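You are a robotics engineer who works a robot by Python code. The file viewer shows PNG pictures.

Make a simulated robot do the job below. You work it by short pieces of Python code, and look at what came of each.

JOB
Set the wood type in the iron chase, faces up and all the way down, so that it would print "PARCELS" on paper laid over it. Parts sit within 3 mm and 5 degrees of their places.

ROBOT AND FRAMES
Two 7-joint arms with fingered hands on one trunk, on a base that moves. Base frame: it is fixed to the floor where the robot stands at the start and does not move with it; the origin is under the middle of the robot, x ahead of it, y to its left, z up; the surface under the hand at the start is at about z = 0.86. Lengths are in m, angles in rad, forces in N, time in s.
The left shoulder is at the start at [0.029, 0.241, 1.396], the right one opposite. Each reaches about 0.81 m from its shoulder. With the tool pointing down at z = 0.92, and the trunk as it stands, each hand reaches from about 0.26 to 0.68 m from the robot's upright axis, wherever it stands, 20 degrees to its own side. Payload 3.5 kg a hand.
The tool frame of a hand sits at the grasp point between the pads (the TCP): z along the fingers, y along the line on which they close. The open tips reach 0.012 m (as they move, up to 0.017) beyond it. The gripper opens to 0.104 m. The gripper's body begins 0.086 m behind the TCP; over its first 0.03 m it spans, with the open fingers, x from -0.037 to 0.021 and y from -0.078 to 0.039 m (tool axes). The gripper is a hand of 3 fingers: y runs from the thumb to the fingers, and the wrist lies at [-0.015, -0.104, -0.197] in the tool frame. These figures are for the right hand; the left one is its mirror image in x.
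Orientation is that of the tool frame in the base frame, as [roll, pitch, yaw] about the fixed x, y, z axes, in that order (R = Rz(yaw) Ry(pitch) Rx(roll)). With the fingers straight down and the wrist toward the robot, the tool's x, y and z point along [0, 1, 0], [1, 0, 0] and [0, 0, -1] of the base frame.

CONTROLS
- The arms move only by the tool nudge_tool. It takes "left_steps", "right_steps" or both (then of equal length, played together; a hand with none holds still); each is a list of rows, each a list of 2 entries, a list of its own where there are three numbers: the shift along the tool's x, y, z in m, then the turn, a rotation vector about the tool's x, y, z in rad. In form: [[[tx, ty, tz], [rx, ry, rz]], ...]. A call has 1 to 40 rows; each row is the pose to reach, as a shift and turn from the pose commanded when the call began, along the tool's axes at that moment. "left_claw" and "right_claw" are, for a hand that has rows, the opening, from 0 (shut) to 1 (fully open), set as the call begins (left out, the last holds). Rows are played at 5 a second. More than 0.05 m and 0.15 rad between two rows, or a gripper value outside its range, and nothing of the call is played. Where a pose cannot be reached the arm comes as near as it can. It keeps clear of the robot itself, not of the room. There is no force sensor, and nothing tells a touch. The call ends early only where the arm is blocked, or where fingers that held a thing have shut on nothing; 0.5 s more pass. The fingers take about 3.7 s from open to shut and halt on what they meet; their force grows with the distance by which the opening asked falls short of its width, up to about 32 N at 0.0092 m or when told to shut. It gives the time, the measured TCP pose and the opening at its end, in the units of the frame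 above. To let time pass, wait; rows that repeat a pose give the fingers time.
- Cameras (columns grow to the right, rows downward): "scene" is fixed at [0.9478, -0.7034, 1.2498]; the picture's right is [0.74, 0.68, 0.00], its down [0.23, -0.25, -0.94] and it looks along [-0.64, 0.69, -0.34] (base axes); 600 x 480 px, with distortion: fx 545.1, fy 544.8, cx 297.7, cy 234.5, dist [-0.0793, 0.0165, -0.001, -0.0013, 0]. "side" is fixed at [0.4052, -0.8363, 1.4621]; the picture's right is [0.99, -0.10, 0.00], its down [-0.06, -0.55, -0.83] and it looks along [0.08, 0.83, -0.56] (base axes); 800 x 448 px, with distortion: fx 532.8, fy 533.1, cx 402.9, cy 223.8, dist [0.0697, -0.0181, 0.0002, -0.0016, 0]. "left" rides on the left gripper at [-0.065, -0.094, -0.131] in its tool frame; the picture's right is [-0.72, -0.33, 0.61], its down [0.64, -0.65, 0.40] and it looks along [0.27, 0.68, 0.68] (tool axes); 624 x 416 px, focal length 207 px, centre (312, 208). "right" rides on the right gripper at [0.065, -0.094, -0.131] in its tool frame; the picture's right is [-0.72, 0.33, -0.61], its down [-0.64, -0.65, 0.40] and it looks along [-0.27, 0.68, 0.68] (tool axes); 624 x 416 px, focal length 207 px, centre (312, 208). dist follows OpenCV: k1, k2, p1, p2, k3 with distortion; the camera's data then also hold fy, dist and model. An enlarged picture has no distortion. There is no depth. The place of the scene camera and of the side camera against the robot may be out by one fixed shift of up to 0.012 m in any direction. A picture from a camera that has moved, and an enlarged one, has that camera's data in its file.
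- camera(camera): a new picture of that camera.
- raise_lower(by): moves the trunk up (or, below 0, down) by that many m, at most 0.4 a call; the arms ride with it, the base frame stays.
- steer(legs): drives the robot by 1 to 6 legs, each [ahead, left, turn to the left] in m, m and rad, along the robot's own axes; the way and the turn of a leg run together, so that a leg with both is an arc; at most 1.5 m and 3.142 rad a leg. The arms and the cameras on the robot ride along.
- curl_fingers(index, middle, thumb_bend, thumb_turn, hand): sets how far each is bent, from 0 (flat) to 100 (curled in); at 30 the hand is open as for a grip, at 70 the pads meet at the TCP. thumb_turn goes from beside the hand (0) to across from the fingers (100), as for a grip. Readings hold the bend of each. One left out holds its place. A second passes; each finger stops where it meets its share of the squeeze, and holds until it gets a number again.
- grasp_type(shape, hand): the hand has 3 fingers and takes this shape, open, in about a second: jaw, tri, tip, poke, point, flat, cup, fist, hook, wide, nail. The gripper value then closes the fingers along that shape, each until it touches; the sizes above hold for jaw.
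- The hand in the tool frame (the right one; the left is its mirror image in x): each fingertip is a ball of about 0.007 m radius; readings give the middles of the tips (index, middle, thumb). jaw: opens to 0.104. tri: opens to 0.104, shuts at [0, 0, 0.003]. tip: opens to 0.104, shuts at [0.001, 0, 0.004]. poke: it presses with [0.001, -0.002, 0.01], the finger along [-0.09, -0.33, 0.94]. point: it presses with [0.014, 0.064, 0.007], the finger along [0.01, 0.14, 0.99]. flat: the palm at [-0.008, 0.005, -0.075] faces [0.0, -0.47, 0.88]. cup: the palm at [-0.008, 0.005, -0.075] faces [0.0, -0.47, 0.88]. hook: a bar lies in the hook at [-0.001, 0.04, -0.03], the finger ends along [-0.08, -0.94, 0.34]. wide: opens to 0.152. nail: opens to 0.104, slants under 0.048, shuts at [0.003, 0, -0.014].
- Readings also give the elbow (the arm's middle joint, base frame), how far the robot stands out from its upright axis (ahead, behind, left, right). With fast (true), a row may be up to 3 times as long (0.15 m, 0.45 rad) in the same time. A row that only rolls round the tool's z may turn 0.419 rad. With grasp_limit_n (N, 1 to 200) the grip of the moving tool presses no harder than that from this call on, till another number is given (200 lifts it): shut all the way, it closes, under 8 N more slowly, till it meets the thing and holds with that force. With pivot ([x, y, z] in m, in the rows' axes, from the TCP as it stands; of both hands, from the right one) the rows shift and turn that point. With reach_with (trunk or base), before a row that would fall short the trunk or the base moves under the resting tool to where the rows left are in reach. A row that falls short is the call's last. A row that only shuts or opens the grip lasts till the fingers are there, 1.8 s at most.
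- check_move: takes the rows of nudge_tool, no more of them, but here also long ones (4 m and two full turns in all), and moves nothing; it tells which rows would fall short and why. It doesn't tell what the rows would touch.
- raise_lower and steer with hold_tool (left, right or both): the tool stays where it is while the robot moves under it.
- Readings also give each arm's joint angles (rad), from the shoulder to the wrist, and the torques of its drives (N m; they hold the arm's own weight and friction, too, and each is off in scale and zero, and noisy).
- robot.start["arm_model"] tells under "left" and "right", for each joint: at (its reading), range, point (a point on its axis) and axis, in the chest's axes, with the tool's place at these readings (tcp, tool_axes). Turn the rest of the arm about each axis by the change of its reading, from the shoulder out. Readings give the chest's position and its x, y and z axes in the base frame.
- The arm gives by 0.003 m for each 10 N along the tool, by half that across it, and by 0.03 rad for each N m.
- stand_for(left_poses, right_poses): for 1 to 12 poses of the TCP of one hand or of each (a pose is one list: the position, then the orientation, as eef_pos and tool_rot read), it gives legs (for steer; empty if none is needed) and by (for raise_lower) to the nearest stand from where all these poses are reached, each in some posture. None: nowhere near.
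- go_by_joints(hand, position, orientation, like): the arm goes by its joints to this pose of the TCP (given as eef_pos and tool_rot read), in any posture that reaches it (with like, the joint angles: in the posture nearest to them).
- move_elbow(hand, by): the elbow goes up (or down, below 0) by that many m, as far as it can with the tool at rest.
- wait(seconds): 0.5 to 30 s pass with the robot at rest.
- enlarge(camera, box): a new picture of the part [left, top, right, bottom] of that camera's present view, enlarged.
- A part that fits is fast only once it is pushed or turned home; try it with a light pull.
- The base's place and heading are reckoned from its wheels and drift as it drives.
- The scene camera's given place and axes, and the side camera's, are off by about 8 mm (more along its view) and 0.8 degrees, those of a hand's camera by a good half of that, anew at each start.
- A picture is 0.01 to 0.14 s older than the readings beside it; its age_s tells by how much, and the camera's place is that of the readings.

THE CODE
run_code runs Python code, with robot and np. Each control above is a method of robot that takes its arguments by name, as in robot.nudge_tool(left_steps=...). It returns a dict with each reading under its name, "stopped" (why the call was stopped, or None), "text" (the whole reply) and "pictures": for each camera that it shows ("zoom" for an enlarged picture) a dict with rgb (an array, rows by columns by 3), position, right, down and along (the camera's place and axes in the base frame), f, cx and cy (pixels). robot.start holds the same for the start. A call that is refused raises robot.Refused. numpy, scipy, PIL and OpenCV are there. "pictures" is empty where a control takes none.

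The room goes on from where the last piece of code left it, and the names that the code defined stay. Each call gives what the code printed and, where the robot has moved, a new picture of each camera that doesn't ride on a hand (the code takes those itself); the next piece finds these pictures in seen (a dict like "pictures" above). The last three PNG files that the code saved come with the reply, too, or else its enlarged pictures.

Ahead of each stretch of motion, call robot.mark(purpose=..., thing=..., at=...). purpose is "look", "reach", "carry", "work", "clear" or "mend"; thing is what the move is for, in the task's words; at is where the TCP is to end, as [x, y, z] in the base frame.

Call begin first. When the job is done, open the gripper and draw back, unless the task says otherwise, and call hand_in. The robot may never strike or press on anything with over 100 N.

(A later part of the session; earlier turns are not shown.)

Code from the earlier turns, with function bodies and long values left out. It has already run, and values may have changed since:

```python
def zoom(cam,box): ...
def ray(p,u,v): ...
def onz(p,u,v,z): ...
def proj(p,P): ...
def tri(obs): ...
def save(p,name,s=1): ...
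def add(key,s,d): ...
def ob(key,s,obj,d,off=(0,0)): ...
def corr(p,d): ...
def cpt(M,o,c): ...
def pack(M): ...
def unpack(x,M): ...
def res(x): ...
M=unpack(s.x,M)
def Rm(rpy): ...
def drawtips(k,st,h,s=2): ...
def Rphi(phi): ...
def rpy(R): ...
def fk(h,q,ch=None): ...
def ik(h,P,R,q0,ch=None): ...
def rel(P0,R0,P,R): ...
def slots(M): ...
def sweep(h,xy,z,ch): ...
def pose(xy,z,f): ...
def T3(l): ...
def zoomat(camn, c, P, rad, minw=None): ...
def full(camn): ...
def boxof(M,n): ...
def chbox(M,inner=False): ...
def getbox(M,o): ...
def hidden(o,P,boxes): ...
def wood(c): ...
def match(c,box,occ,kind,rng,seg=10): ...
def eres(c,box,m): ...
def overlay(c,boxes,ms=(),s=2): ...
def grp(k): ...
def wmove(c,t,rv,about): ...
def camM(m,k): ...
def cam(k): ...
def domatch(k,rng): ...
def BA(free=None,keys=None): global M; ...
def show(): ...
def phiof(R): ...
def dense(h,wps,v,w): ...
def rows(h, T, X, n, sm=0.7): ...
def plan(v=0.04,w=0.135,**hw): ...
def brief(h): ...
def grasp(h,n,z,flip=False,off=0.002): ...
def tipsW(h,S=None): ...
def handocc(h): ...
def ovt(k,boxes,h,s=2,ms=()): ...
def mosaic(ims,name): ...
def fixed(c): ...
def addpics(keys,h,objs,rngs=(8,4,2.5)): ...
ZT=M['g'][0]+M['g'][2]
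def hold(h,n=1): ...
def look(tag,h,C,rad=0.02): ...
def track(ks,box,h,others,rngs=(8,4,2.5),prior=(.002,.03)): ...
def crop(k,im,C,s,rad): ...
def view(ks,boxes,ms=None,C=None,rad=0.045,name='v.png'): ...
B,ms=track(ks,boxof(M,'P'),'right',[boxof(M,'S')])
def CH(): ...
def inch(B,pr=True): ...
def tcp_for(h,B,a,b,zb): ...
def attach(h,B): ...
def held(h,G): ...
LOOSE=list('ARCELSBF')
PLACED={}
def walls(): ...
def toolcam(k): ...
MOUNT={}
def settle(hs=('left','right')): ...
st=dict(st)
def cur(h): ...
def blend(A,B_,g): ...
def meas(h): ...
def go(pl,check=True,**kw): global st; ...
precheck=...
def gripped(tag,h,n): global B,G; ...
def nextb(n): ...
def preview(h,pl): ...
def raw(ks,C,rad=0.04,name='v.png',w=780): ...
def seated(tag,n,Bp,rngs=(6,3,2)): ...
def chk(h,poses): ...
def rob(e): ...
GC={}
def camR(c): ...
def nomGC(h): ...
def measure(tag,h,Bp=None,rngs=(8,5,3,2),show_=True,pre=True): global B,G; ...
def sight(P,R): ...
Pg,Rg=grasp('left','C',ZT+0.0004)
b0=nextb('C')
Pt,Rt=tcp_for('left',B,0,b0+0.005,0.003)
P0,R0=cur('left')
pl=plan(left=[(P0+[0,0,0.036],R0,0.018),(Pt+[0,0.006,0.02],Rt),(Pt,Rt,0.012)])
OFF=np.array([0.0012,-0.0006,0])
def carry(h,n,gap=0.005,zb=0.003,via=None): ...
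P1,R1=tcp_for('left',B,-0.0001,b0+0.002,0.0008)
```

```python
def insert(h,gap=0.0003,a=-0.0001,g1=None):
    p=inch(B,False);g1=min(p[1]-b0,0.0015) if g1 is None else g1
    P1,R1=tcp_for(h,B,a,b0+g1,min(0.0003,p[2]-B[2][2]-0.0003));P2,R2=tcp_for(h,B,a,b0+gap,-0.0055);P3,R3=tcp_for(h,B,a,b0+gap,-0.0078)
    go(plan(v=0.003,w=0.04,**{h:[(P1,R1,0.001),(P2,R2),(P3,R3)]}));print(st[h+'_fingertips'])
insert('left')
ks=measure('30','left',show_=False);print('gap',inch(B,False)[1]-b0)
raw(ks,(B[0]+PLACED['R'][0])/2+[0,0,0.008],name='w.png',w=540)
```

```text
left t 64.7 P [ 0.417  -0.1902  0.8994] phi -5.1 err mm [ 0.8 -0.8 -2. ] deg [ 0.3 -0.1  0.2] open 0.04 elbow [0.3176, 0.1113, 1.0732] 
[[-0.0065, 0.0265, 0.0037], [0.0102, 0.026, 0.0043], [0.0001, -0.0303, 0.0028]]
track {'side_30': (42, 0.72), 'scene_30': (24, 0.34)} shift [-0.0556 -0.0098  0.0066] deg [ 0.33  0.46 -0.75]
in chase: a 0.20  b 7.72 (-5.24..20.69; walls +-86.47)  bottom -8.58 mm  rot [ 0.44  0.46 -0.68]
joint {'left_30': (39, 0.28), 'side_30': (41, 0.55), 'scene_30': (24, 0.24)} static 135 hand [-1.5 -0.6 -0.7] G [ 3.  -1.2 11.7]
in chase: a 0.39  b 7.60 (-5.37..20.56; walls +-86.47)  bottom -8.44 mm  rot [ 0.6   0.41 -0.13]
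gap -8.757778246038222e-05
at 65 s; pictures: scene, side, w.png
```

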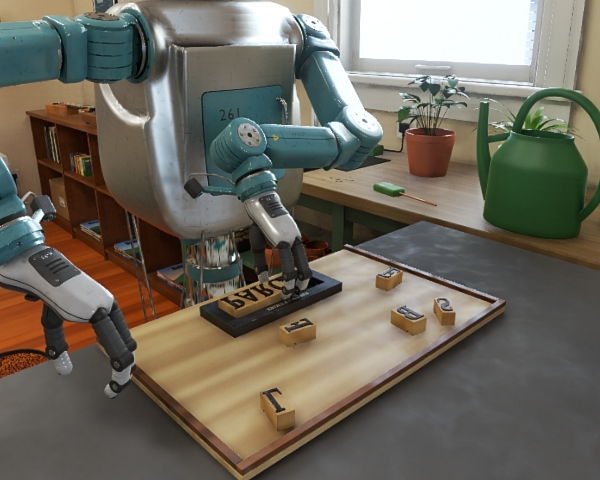

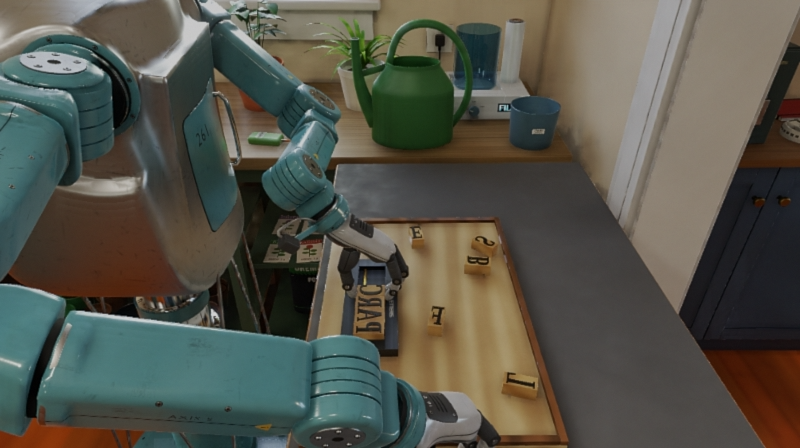

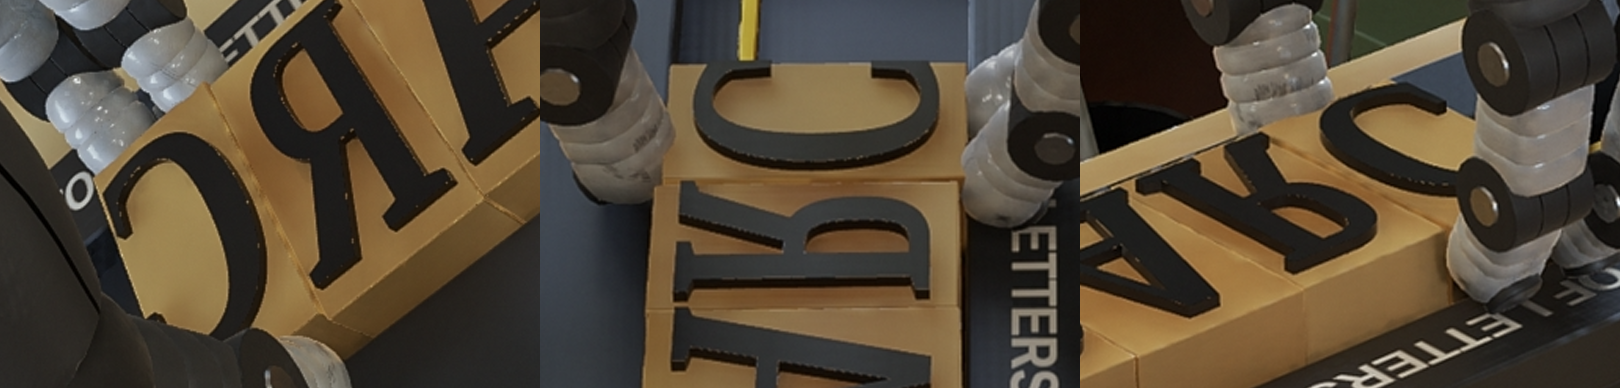

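```python
P0,R0=cur('left')
robot.mark(purpose='clear',thing='wood type C',at=list(map(float,P0+[0,0,0.03])))
go(hold('left'),check=False,left_claw=0.56)
Pg,Rg=grasp('left','E',ZT+0.0008);P0,R0=cur('left')
robot.mark(purpose='reach',thing='wood type E',at=list(map(float,Pg)))
go(plan(left=[(P0+[0,0,0.03],R0,0.016),(Pg+[-0.003,-0.005,0.037],Rg),(Pg+[0,0,0.024],Rg,0.015)]))
ks,ms=seated('31s','C',B);view(ks,[PLACED['C']],ms,name='w.png')
precheck('31','left','E')
```

```text
left t 66.0 P [ 0.4172 -0.1904  0.8995] phi -5.1 err mm [ 0.7 -0.6 -1. ] deg [ 0.2 -0.1  0.1] open 0.0574 elbow [0.3176, 0.1113, 1.0732] 
left t 69.5 P [ 0.5061 -0.022   0.917 ] phi -88.2 err mm [-0.3  1.1 -0.3] deg [-0.4  0.   0.1] open 0.0578 elbow [0.3666, 0.316, 1.1409] 
track {'side_31s': (40, 0.31), 'scene_31s': (42, 0.15)} shift [0.1482 0.0191 0.2085] deg [ 0.15  0.11 -0.13]
in chase: a 0.54  b 7.63 (-5.34..20.59; walls +-86.47)  bottom -9.19 mm  rot [ 0.14  0.12 -0.13]
p_left31 [ 0.0012  0.0007 -0.     -0.0009 -0.0011  0.0003] {'left_31': (49, 0.08)}
hand offset by camera, mm [1.4 0.6 0.1]
at 70 s; pictures: scene, side, w.png, v.png
```

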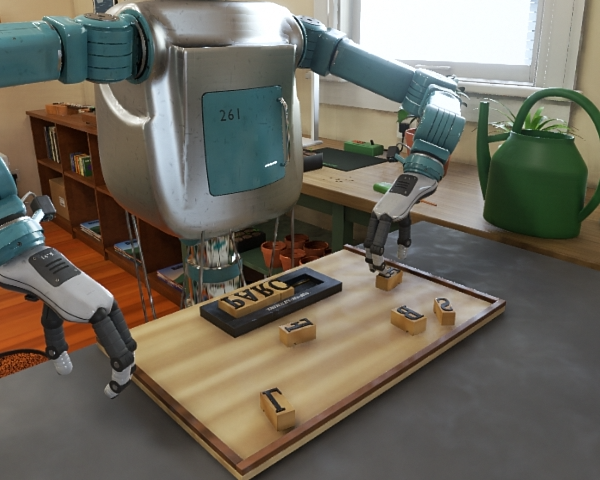

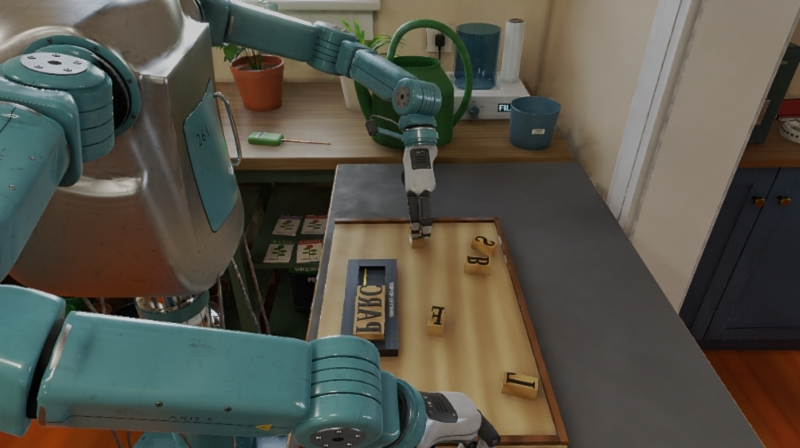

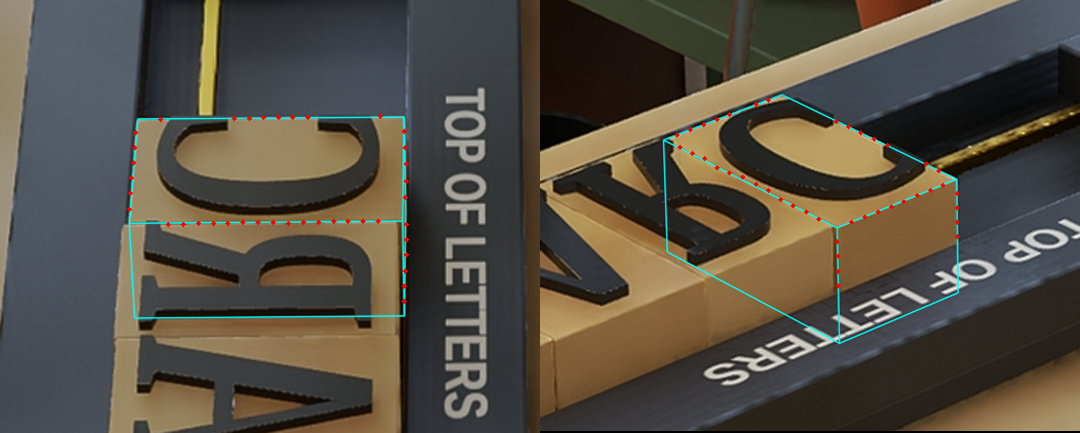

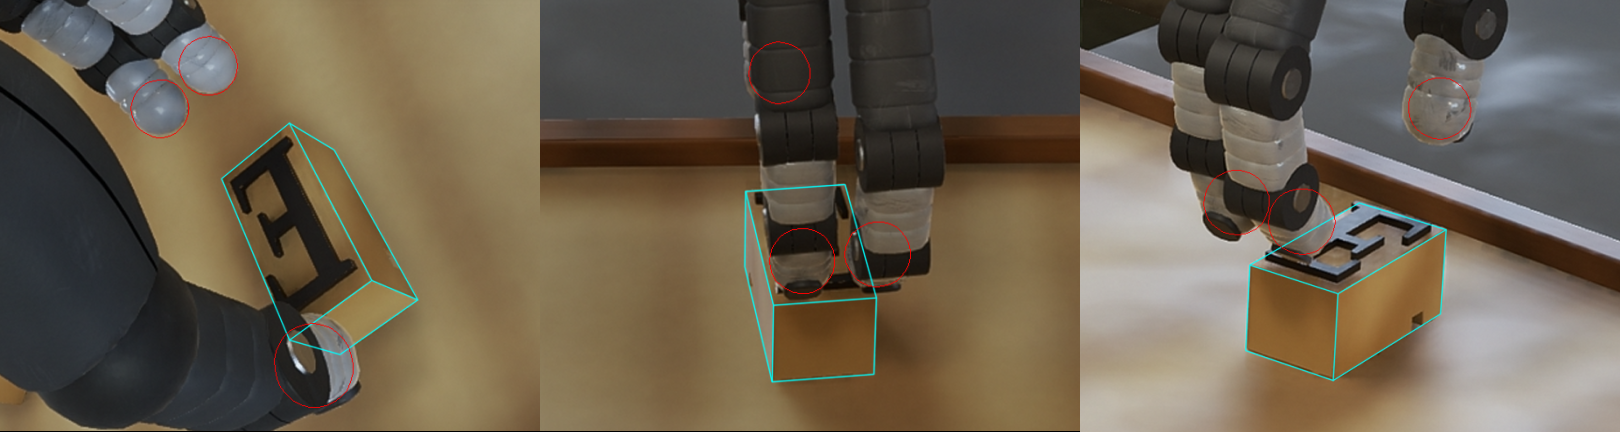

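```python
Pg,Rg=grasp('left','E',ZT+0.0010)
go(plan(v=0.012,left=[(Pg+[-0.0006,-0.0003,0],Rg)]))
go(hold('left'),check=False,left_claw=0.37);print(st['left_fingertips'])
LOOSE.remove('E');GC.pop('left');ks=measure('32','left',Bp=boxof(M,'E'))
b0=nextb('E')
```

```text
left t 70.9 P [ 0.505  -0.0245  0.8949] phi -88.2 err mm [-0.8 -1.1  1.4] deg [-0.3 -0.   0.1] open 0.0578 elbow [0.3588, 0.3098, 1.1277] 
left t 72.4 P [ 0.5047 -0.0248  0.8949] phi -88.4 err mm [-0.8 -1.   0.8] deg [-0.   0.2 -0.2] open 0.0395 elbow [0.362, 0.3094, 1.1271] 
[[-0.0062, 0.0259, 0.0038], [0.011, 0.0273, 0.0037], [0.0003, -0.0282, 0.003]]
track {'side_32': (19, 0.36), 'scene_32': (41, 0.12)} shift [-0.1577  0.6689  0.4405] deg [ 0.73 -0.25  0.28]
in chase: a 80.09  b 178.55 (167.13..189.98; walls +-86.47)  bottom -14.80 mm  rot [  0.75   0.39 -83.55]
joint {'left_32': (65, 0.11), 'side_32': (19, 0.29), 'scene_32': (41, 0.11)} static 0 hand [ 0.7  2.2 -0.1] G [ 3.1 -1.8 11.9]
in chase: a 80.08  b 178.56 (167.14..189.98; walls +-86.47)  bottom -14.80 mm  rot [  0.94   0.59 -83.57]
at 72 s; pictures: scene, side, v.png
```

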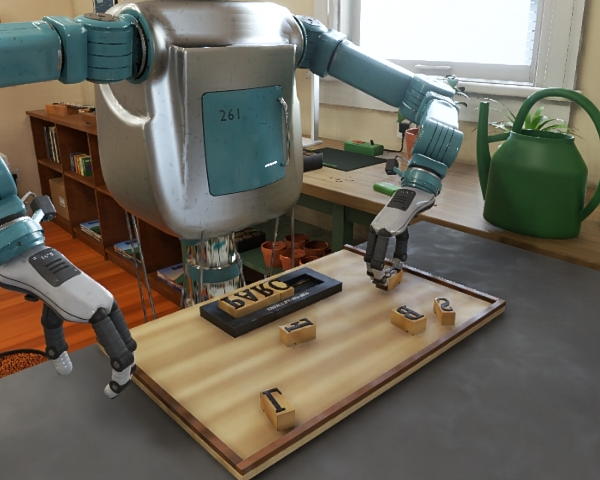

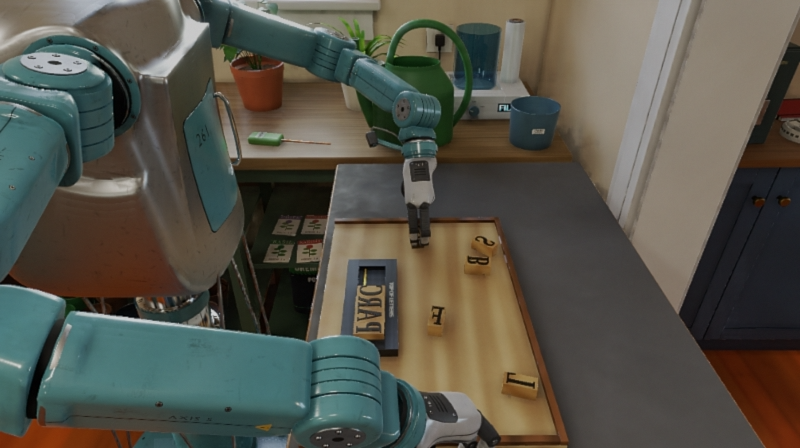

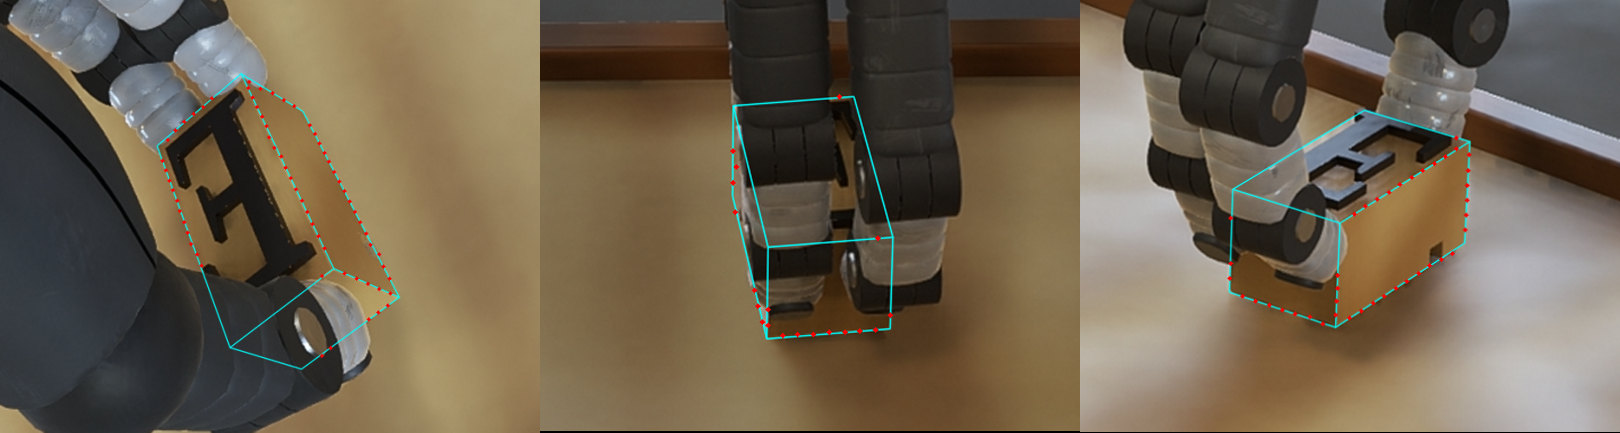

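```python
OFF=np.array([0.0006,0,0])
carry('left','E',gap=0.004,zb=0.0025)
ks=measure('33','left');print('gap',inch(B,False)[1]-b0)
```

```text
left t 76.3 P [ 0.4178 -0.1597  0.9092] phi -5.0 err mm [-0.3  1.1 -2.5] deg [ 0.   0.1 -0.2] open 0.0398 elbow [0.3383, 0.1423, 1.0803] 
[[-0.0062, 0.0259, 0.0038], [0.011, 0.0273, 0.0037], [0.0004, -0.0296, 0.0033]] [1.061, -0.162, -1.548, 1.632, 0.305, -1.737, 1.553]
track {'side_33': (41, 0.36), 'scene_33': (38, 0.34)} shift [ 0.1514  0.3518 -1.67  ] deg [-0.11 -0.27 -0.4 ]
in chase: a -0.62  b 37.37 (25.94..48.79; walls +-86.47)  bottom -0.16 mm  rot [-0.08 -0.22 -0.5 ]
joint {'left_33': (64, 0.23), 'side_33': (41, 0.44), 'scene_33': (37, 0.47)} static 164 hand [-1.1 -0.1 -0.9] G [ 3.4 -1.6 13.6]
in chase: a -0.54  b 37.28 (25.86..48.70; walls +-86.47)  bottom -0.16 mm  rot [-1.01 -0.3  -0.67]
gap 0.005267240004063194
at 76 s; pictures: scene, side, v.png
```

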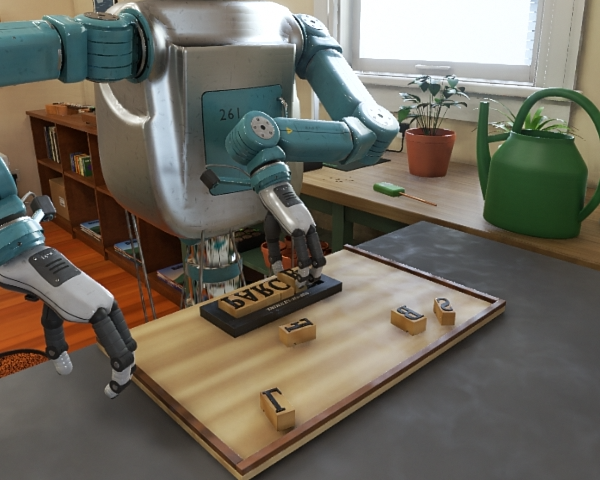

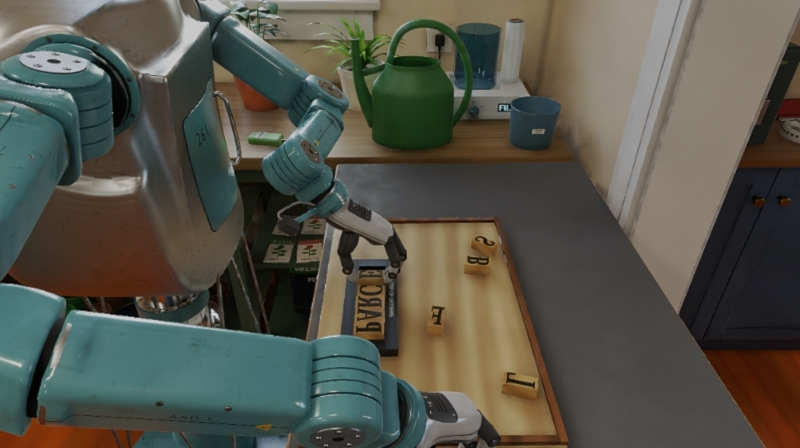

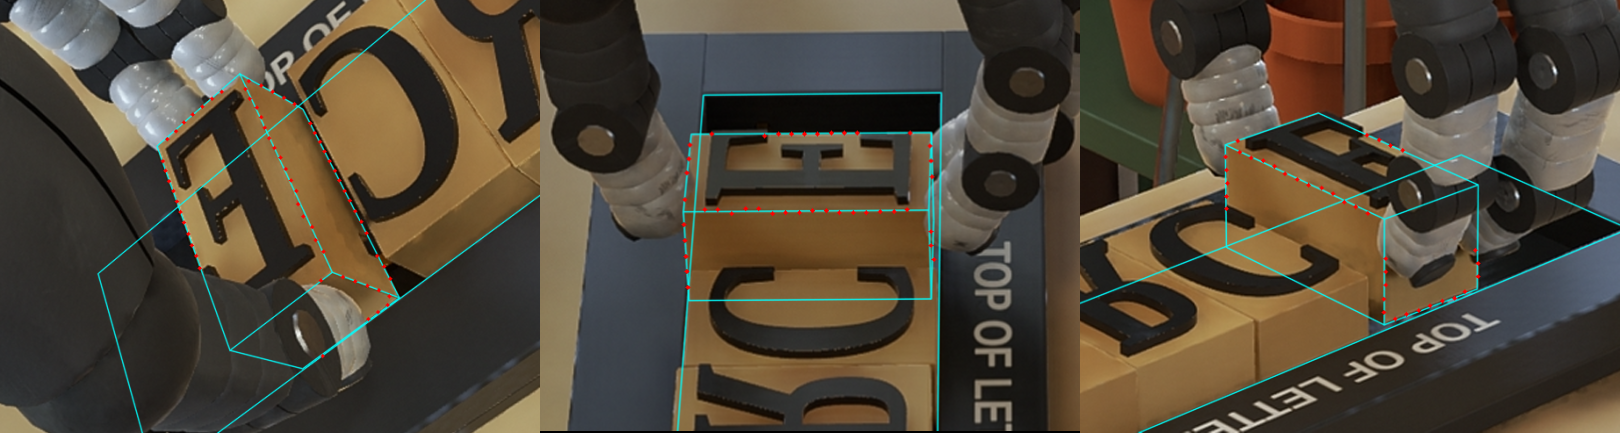

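```python
insert('left',gap=0.0004,a=-0.0002,g1=0.005)
ks=measure('34','left',show_=False);print('gap',inch(B,False)[1]-b0)
raw(ks,(B[0]+PLACED['C'][0])/2+[0,0,0.008],name='w.png',w=540)
```

```text
left t 78.0 P [ 0.4177 -0.1658  0.9035] phi -4.3 err mm [-0.4 -0.3  0.5] deg [ 0.2  0.1 -0.2] open 0.04 elbow [0.3345, 0.1309, 1.0795] 
[[-0.0062, 0.0259, 0.0038], [0.011, 0.0273, 0.0037], [0.0005, -0.0287, 0.0031]]
track {'side_34': (36, 0.21), 'scene_34': (21, 0.28)} shift [ 0.6453 -0.2507  1.1583] deg [ 1.14  0.06 -0.1 ]
in chase: a 0.32  b 32.11 (20.69..43.54; walls +-86.47)  bottom -6.45 mm  rot [ 1.2   0.2  -0.16]
joint {'left_34': (39, 0.23), 'side_34': (35, 0.14), 'scene_34': (19, 0.12)} static 130 hand [-0.5 -0.5 -1.6] G [ 3.4 -0.9 12.5]
in chase: a 0.36  b 32.27 (20.85..43.69; walls +-86.47)  bottom -6.54 mm  rot [1.54 0.71 0.38]
gap 0.0002563901092963311
at 78 s; pictures: scene, side, w.png
```

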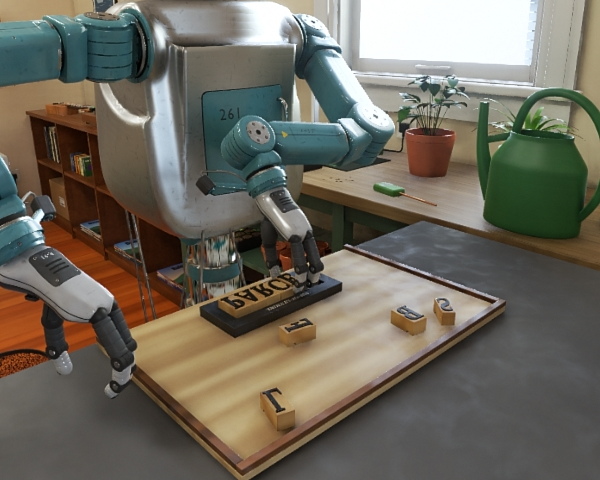

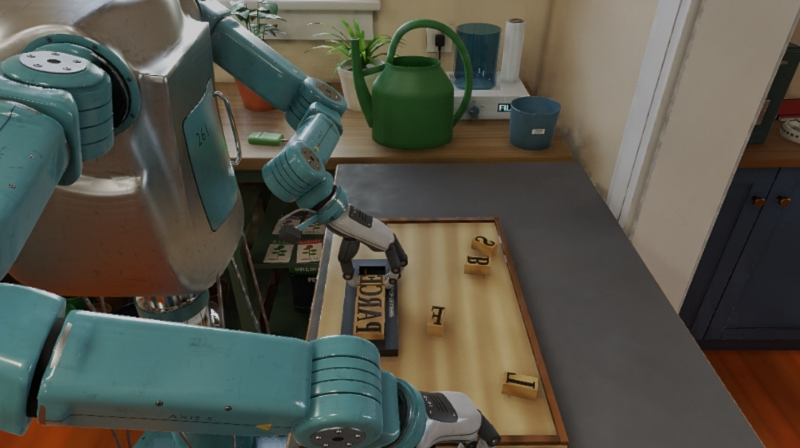

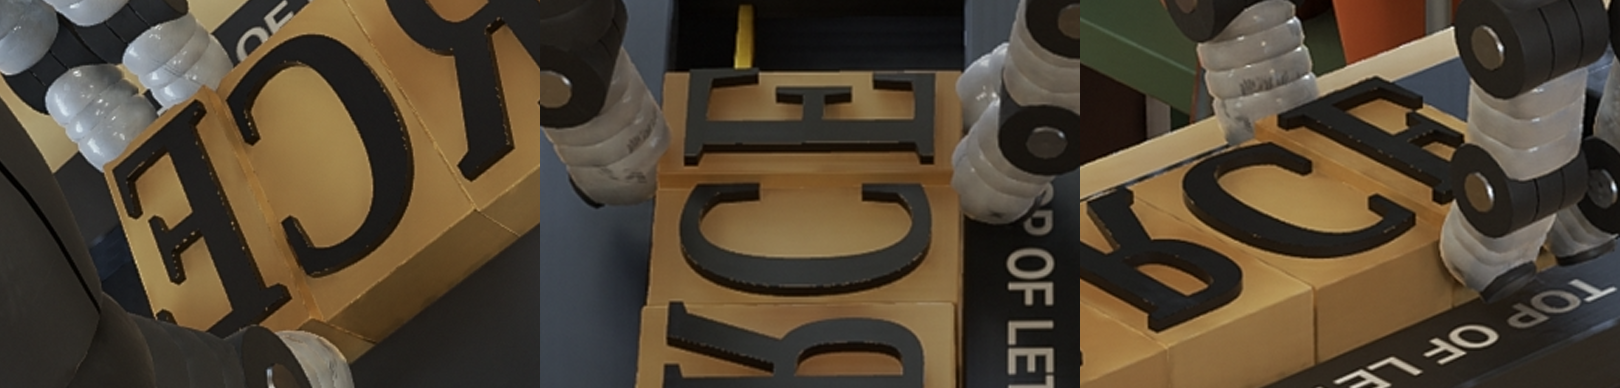

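```python
P0,R0=cur('left')
go(plan(v=0.003,left=[(P0+[0,0,-0.0016],R0)]))
P0,R0=cur('left')
robot.mark(purpose='clear',thing='wood type E',at=list(map(float,P0+[0,0,0.03])))
go(hold('left'),check=False,left_claw=0.56)
Ps,Rs=grasp('left','S',ZT+0.001);Pg,Rg=grasp('right','L',ZT+0.0015);P0,R0=cur('left')
robot.mark(purpose='reach',thing='wood type L (right hand) and S (left hand)',at=list(map(float,Pg)))
go(plan(left=[(P0+[0,0,0.032],R0,0.016),(Ps+[-0.01,-0.003,0.04],Rs),(Ps+[0,0,0.03],Rs,0.015)],right=[(Pg+[-0.005,-0.005,0.04],Rg),(Pg+[0,0,0.024],Rg,0.015)]))
ks,ms=seated('35s','E',B);view(ks,[PLACED['E']],ms,name='w.png')
precheck('35','right','L')
```

```text
left t 78.8 P [ 0.4177 -0.1655  0.9013] phi -4.3 err mm [-0.2  0.1 -0.3] deg [ 0.1  0.  -0.1] open 0.0403 elbow [0.3325, 0.1322, 1.0796] 
left t 80.2 P [ 0.4176 -0.1658  0.9012] phi -4.4 err mm [-0.2 -0.2 -0.3] deg [ 0.   0.1 -0.1] open 0.058 elbow [0.3325, 0.1322, 1.0796] 
left t 82.7 P [ 0.628  -0.065   0.9231] phi -45.2 err mm [-1.5 -1.1 -0.4] deg [-0.1  0.1  0.1] open 0.0582 elbow [0.3829, 0.2312, 1.1484] 
right t 82.7 P [ 0.6076 -0.3775  0.9165] phi -19.9 err mm [ 0.2 -0.8 -1.5] deg [ 0.   0.5 -0.1] open 0.0574 elbow [0.2802, -0.4969, 1.1981] 
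track {'scene_35s': (20, 0.09)} shift [0.0614 0.0175 0.1628] deg [0.1  0.07 0.02]
in chase: a 0.42  b 32.29 (20.87..43.71; walls +-86.47)  bottom -9.24 mm  rot [0.1  0.08 0.02]
p_right35 [-0.0001  0.0005  0.0004 -0.0009 -0.0024 -0.003 ] {'right_35': (49, 0.15)}
hand offset by camera, mm [-0.   0.2  0.6]
at 83 s; pictures: scene, side, w.png, v.png
```

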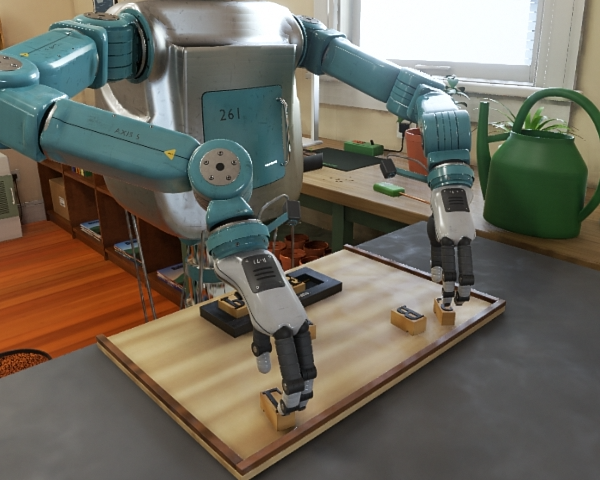

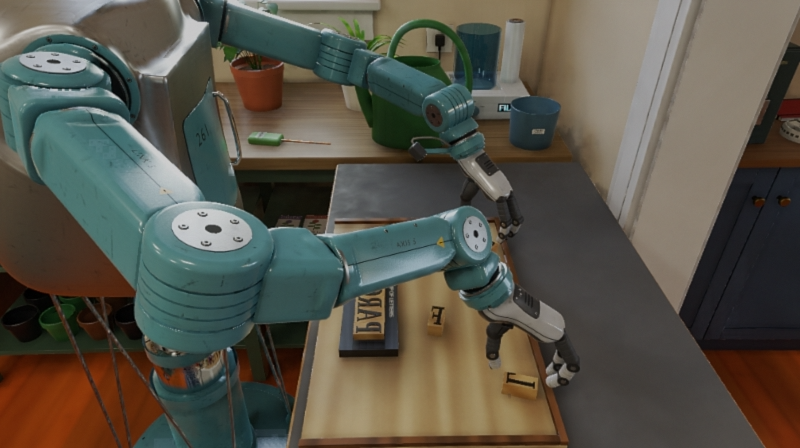

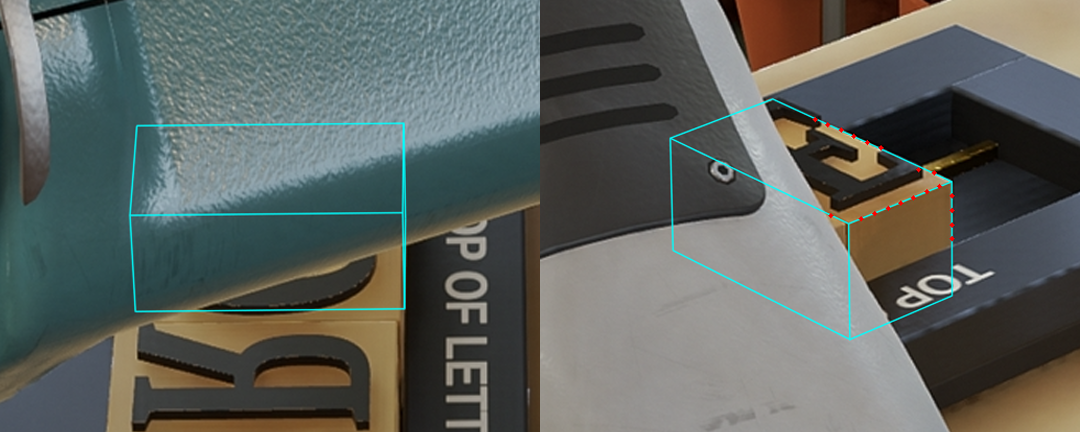

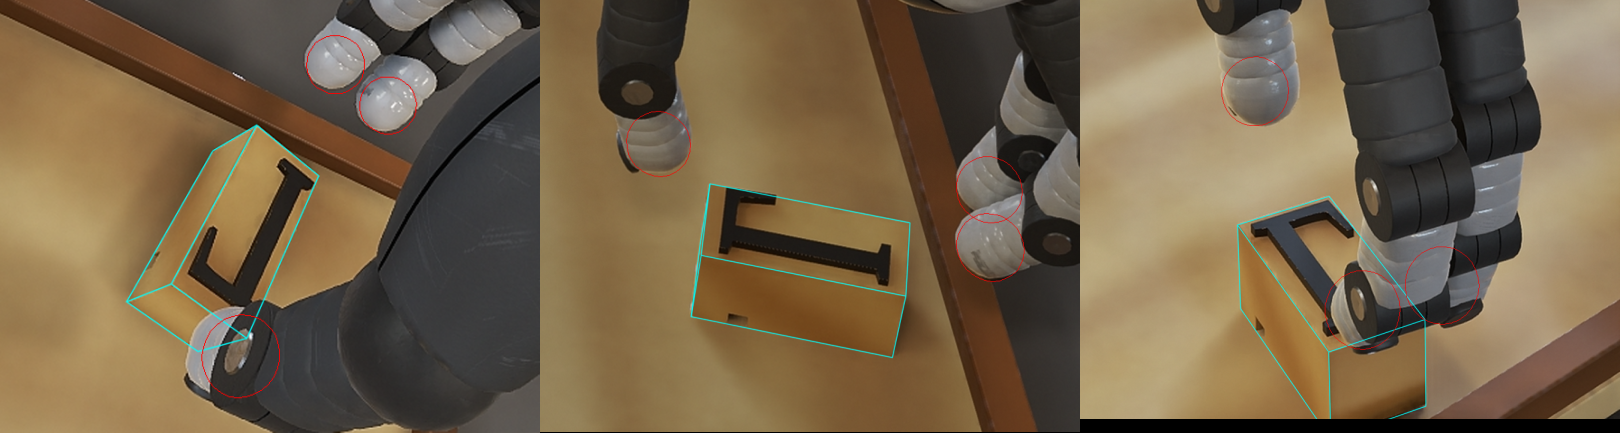

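```python
Pg,Rg=grasp('right','L',ZT+0.0015,off=0.0026)
go(plan(v=0.012,right=[(Pg,Rg)]))
go(hold('right'),check=False,right_claw=0.37);print(st['right_fingertips'])
LOOSE.remove('L');GC.pop('right');ks=measure('36','right',Bp=boxof(M,'L'))
b0=nextb('L')
```

```text
right t 84.0 P [ 0.6075 -0.3764  0.8942] phi -19.9 err mm [-0.1 -0.3  0.3] deg [ 0.1  0.4 -0. ] open 0.0574 elbow [0.2789, -0.4938, 1.1881] 
right t 85.5 P [ 0.6074 -0.3764  0.8943] phi -19.9 err mm [-0.1 -0.2  0.2] deg [-0.   0.2 -0. ] open 0.0395 elbow [0.2789, -0.4938, 1.1881] 
[[0.0062, 0.0259, 0.0035], [-0.0105, 0.0267, 0.0044], [0.0002, -0.0286, 0.0028]]
track {'side_36': (62, 0.26), 'scene_36': (64, 0.15)} shift [-0.9555  0.023   0.3597] deg [ 0.33 -0.39 -0.23]
in chase: a 204.93  b -168.97 (-179.40..-158.55; walls +-86.47)  bottom -14.88 mm  rot [  0.4   -0.31 -15.63]
joint {'right_36': (54, 0.18), 'side_36': (61, 0.24), 'scene_36': (63, 0.13)} static 0 hand [-2.3  2.1  0.4] G [-2.7 -0.8 11.8]
in chase: a 204.92  b -168.96 (-179.38..-158.54; walls +-86.47)  bottom -14.90 mm  rot [  0.46  -0.26 -15.51]
at 86 s; pictures: scene, side, v.png
```

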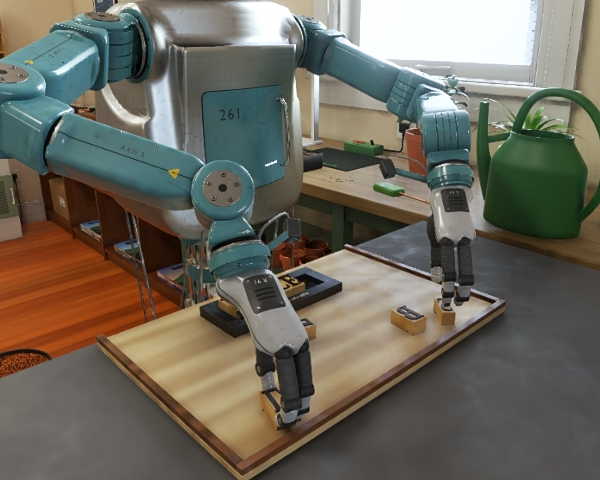

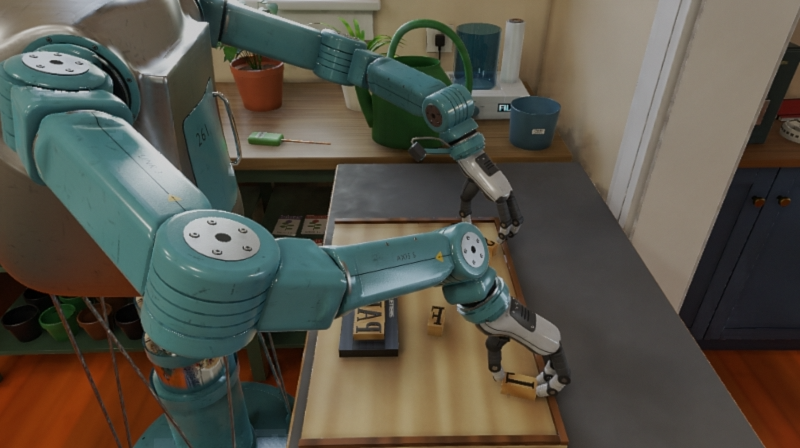

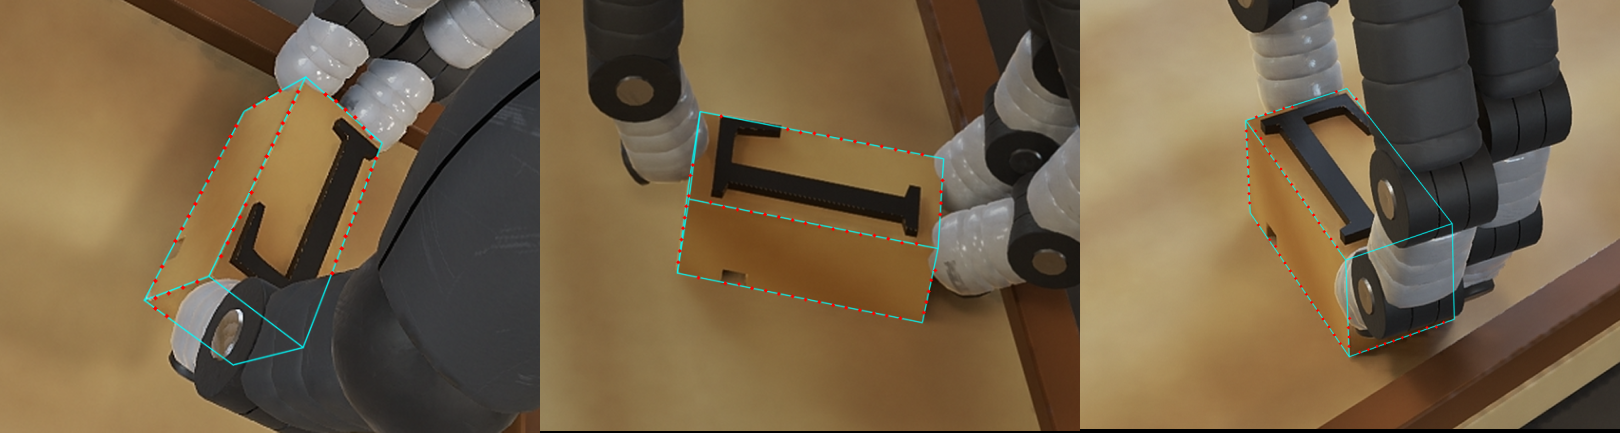

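```python
Pt,Rt=tcp_for('right',B,0,b0+0.005,0.003);P0,R0=cur('right')
pl=plan(right=[(P0+[0,0,0.04],R0,0.018),(Pt+[0.022,-0.006,0.024],Rt),(Pt+[0,0.003,0.021],Rt,0.022),(Pt,Rt,0.012)])
preview('right',pl)
robot.mark(purpose='carry',thing='wood type L',at=list(map(float,tcp_for('right',B,0,b0+0.0004,-0.008)[0])))
go(pl);print(st['right_fingertips'])
ks=measure('37','right');print('gap',inch(B,False)[1]-b0)
```

```text
[ 205. -223.  -11.] -20; [ 205. -223.    2.] -20; [ 202. -219.   16.] -20; [ 188. -203.   24.] -18; [ 166. -175.   25.] -17; [ 142. -146.   26.] -15; [ 118. -116.   26.] -12; [ 94. -87.  26.] -10; [ 70. -57.  27.] -8; [ 46. -28.  27.] -6; [23. -5. 26.] -5; [ 6.  5. 22.] -4; [ 1.  6. 14.] -4; [-0.  5.  6.] -4; [-0.  5.  3.] -4; 
right t 89.0 P [ 0.4195 -0.1329  0.9091] phi -4.6 err mm [-0.8 -0.4 -3. ] deg [-0.2 -0.  -0.2] open 0.0402 elbow [0.3377, -0.4126, 1.1482] 
[[0.0062, 0.0259, 0.0035], [-0.0105, 0.0267, 0.0044], [0.0006, -0.029, 0.0031]]
track {'side_37': (40, 0.37), 'scene_37': (40, 0.34)} shift [-0.1203 -1.2527 -1.9671] deg [-0.57 -0.88  0.42]
in chase: a -0.33  b 57.69 (47.27..68.11; walls +-86.47)  bottom -0.15 mm  rot [-0.56 -0.94  0.34]
joint {'right_37': (62, 0.19), 'side_37': (39, 0.32), 'scene_37': (39, 0.34)} static 162 hand [-0.4 -0.4  0.5] G [-3.8 -0.9 13.8]
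in chase: a -0.39  b 57.76 (47.34..68.18; walls +-86.47)  bottom -0.24 mm  rot [-0.63 -0.64  0.88]
gap 0.003622800847965485
at 89 s; pictures: scene, side, v.png
```

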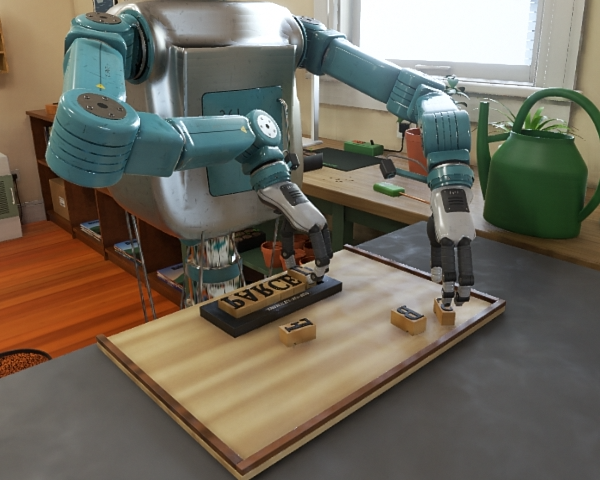

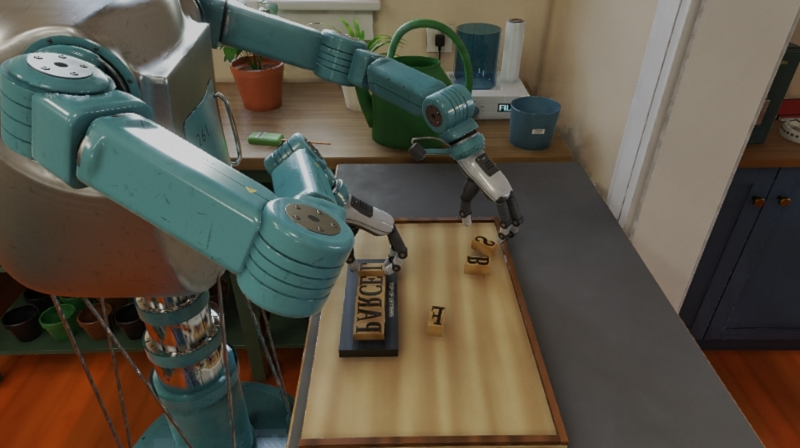

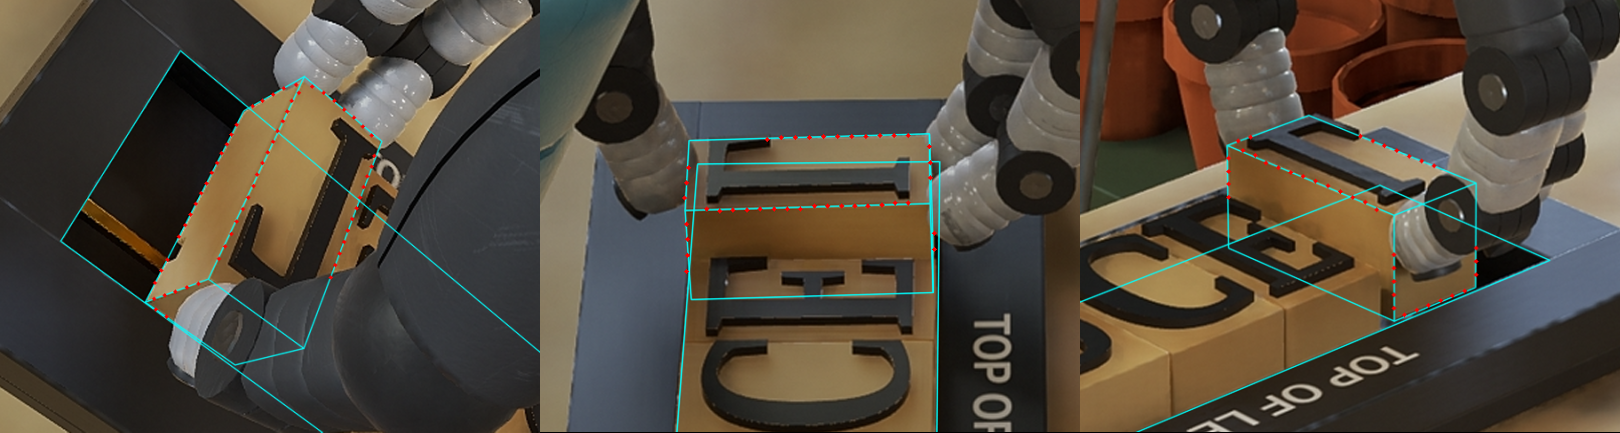

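```python
def insert(h,gap=0.0003,a=-0.0001,g1=None,zf=-0.0078):
    p=inch(B,False);g1=min(p[1]-b0,0.0015) if g1 is None else g1
    P1,R1=tcp_for(h,B,a,b0+g1,min(0.0003,p[2]-B[2][2]-0.0003));P2,R2=tcp_for(h,B,a,b0+gap,-0.0055);P3,R3=tcp_for(h,B,a,b0+gap,zf)
    go(plan(v=0.003,w=0.04,**{h:[(P1,R1,0.001),(P2,R2),(P3,R3)]}));print(st[h+'_fingertips'])
insert('right',gap=0.0002,a=-0.0001,g1=0.0034,zf=-0.0088)
ks=measure('38','right',show_=False);print('gap',inch(B,False)[1]-b0)
raw(ks,(B[0]+PLACED['E'][0])/2+[0,0,0.008],name='w.png',w=540)
```

```text
right t 90.6 P [ 0.4199 -0.137   0.902 ] phi -5.1 err mm [-0.3 -0.7 -0.3] deg [-0.2 -0.2  0.2] open 0.0404 elbow [0.3333, -0.4161, 1.1459] 
[[0.0062, 0.0259, 0.0035], [-0.0105, 0.0267, 0.0044], [0.0006, -0.029, 0.0031]]
track {'side_38': (37, 0.22), 'scene_38': (20, 0.12)} shift [0.4184 0.3925 0.9156] deg [0.43 0.37 0.2 ]
in chase: a 0.22  b 54.44 (44.01..64.86; walls +-86.47)  bottom -8.01 mm  rot [0.32 0.31 0.29]
joint {'right_38': (60, 0.24), 'side_38': (37, 0.33), 'scene_38': (21, 0.22)} static 137 hand [ 0.6  0.3 -0.9] G [-3.7 -0.4 12.7]
in chase: a 0.33  b 54.15 (43.72..64.57; walls +-86.47)  bottom -7.79 mm  rot [0.02 0.33 0.23]
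gap 1.0618095352979418e-05
at 91 s; pictures: scene, side, w.png
```

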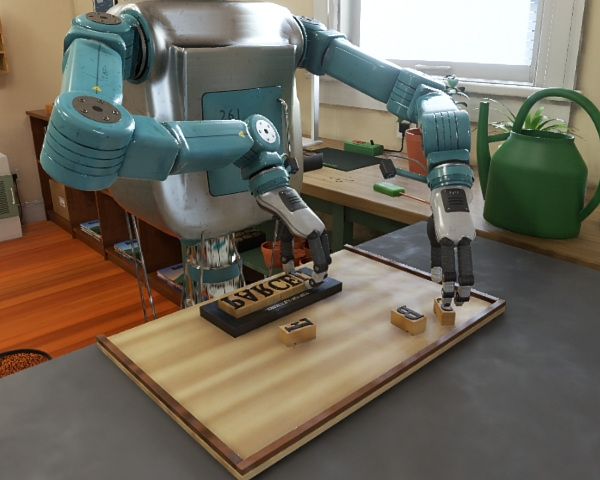

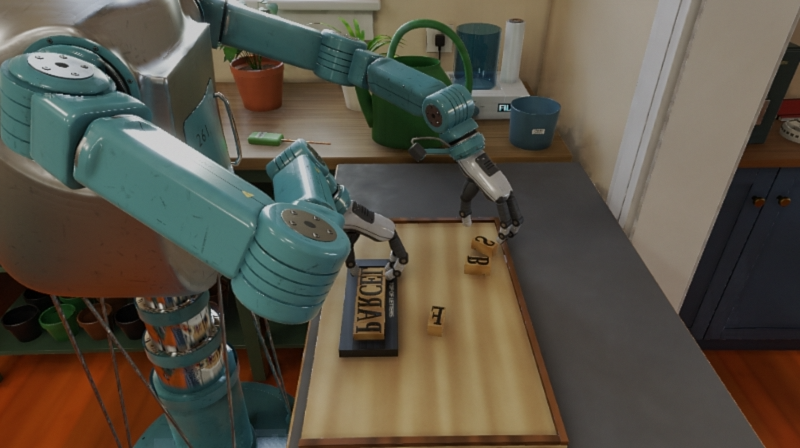

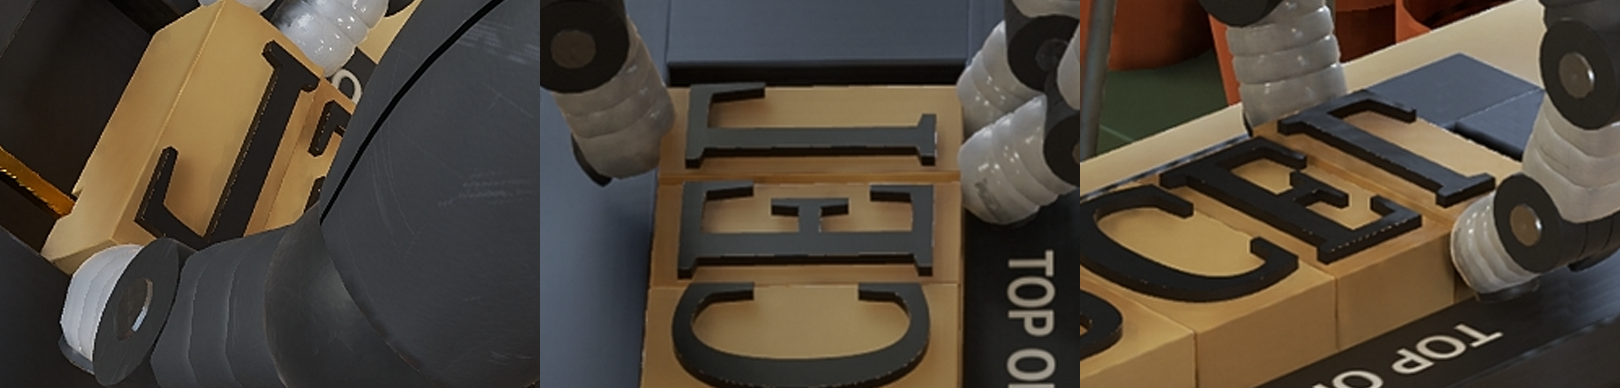

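```python
P0,R0=cur('right')
robot.mark(purpose='clear',thing='wood type L',at=[0.47,-0.515,0.95])
go(hold('right'),check=False,right_claw=0.56)
ks,ms=seated('39s','L',B)
precheck('39','left','S')
print(cur('left')[0],meas('left')[0],st['left_fingertips'])
c=cam('left_39');Rc_=camR(c)
# true TCP from the hand camera
cn=corr(dict(position=MOUNT['left'][0],right=MOUNT['left'][1][:,0],down=MOUNT['left'][1][:,1],along=MOUNT['left'][1][:,2]),M['cam_left'])
Rt_=Rc_@camR(cn).T;Pt_=c['position']-Rt_@cn['position'];print('TCP by camera',Pt_,'S in tool',Rt_.T@(boxof(M,'S')[0]-Pt_),'by cmd',cur('left')[1].T@(boxof(M,'S')[0]-cur('left')[0]))
print('E was held at',cn['position']+camR(cn)@GC['left'])
```

```text
right t 91.9 P [ 0.4199 -0.1368  0.902 ] phi -5.1 err mm [-0.2 -0.3 -0.2] deg [-0.1 -0.1  0.1] open 0.0576 elbow [0.3333, -0.4161, 1.1459] 
track {'side_39s': (31, 0.24), 'scene_39s': (25, 0.16)} shift [0.1542 0.2708 0.2478] deg [ 0.41  0.04 -0.03]
in chase: a 0.46  b 54.43 (44.01..64.85; walls +-86.47)  bottom -9.15 mm  rot [ 0.4   0.07 -0.03]
p_left39 [ 0.      0.0004 -0.0008 -0.0026  0.0025  0.0005] {'left_39': (100, 0.19)}
hand offset by camera, mm [-0.3  0.1 -1. ]
[ 0.6289 -0.0643  0.9233] [ 0.6278 -0.0651  0.9228] [[-0.0059, 0.0364, 0.0042], [0.0104, 0.0357, 0.0048], [0.0002, -0.0379, 0.0023]]
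TCP by camera [ 0.6272 -0.0636  0.9227] S in tool [0.0036 0.0018 0.0406] by cmd [0.0028 0.0001 0.0413]
E was held at [ 0.0033 -0.0002  0.0123]
at 92 s; pictures: scene, side, v.png
```

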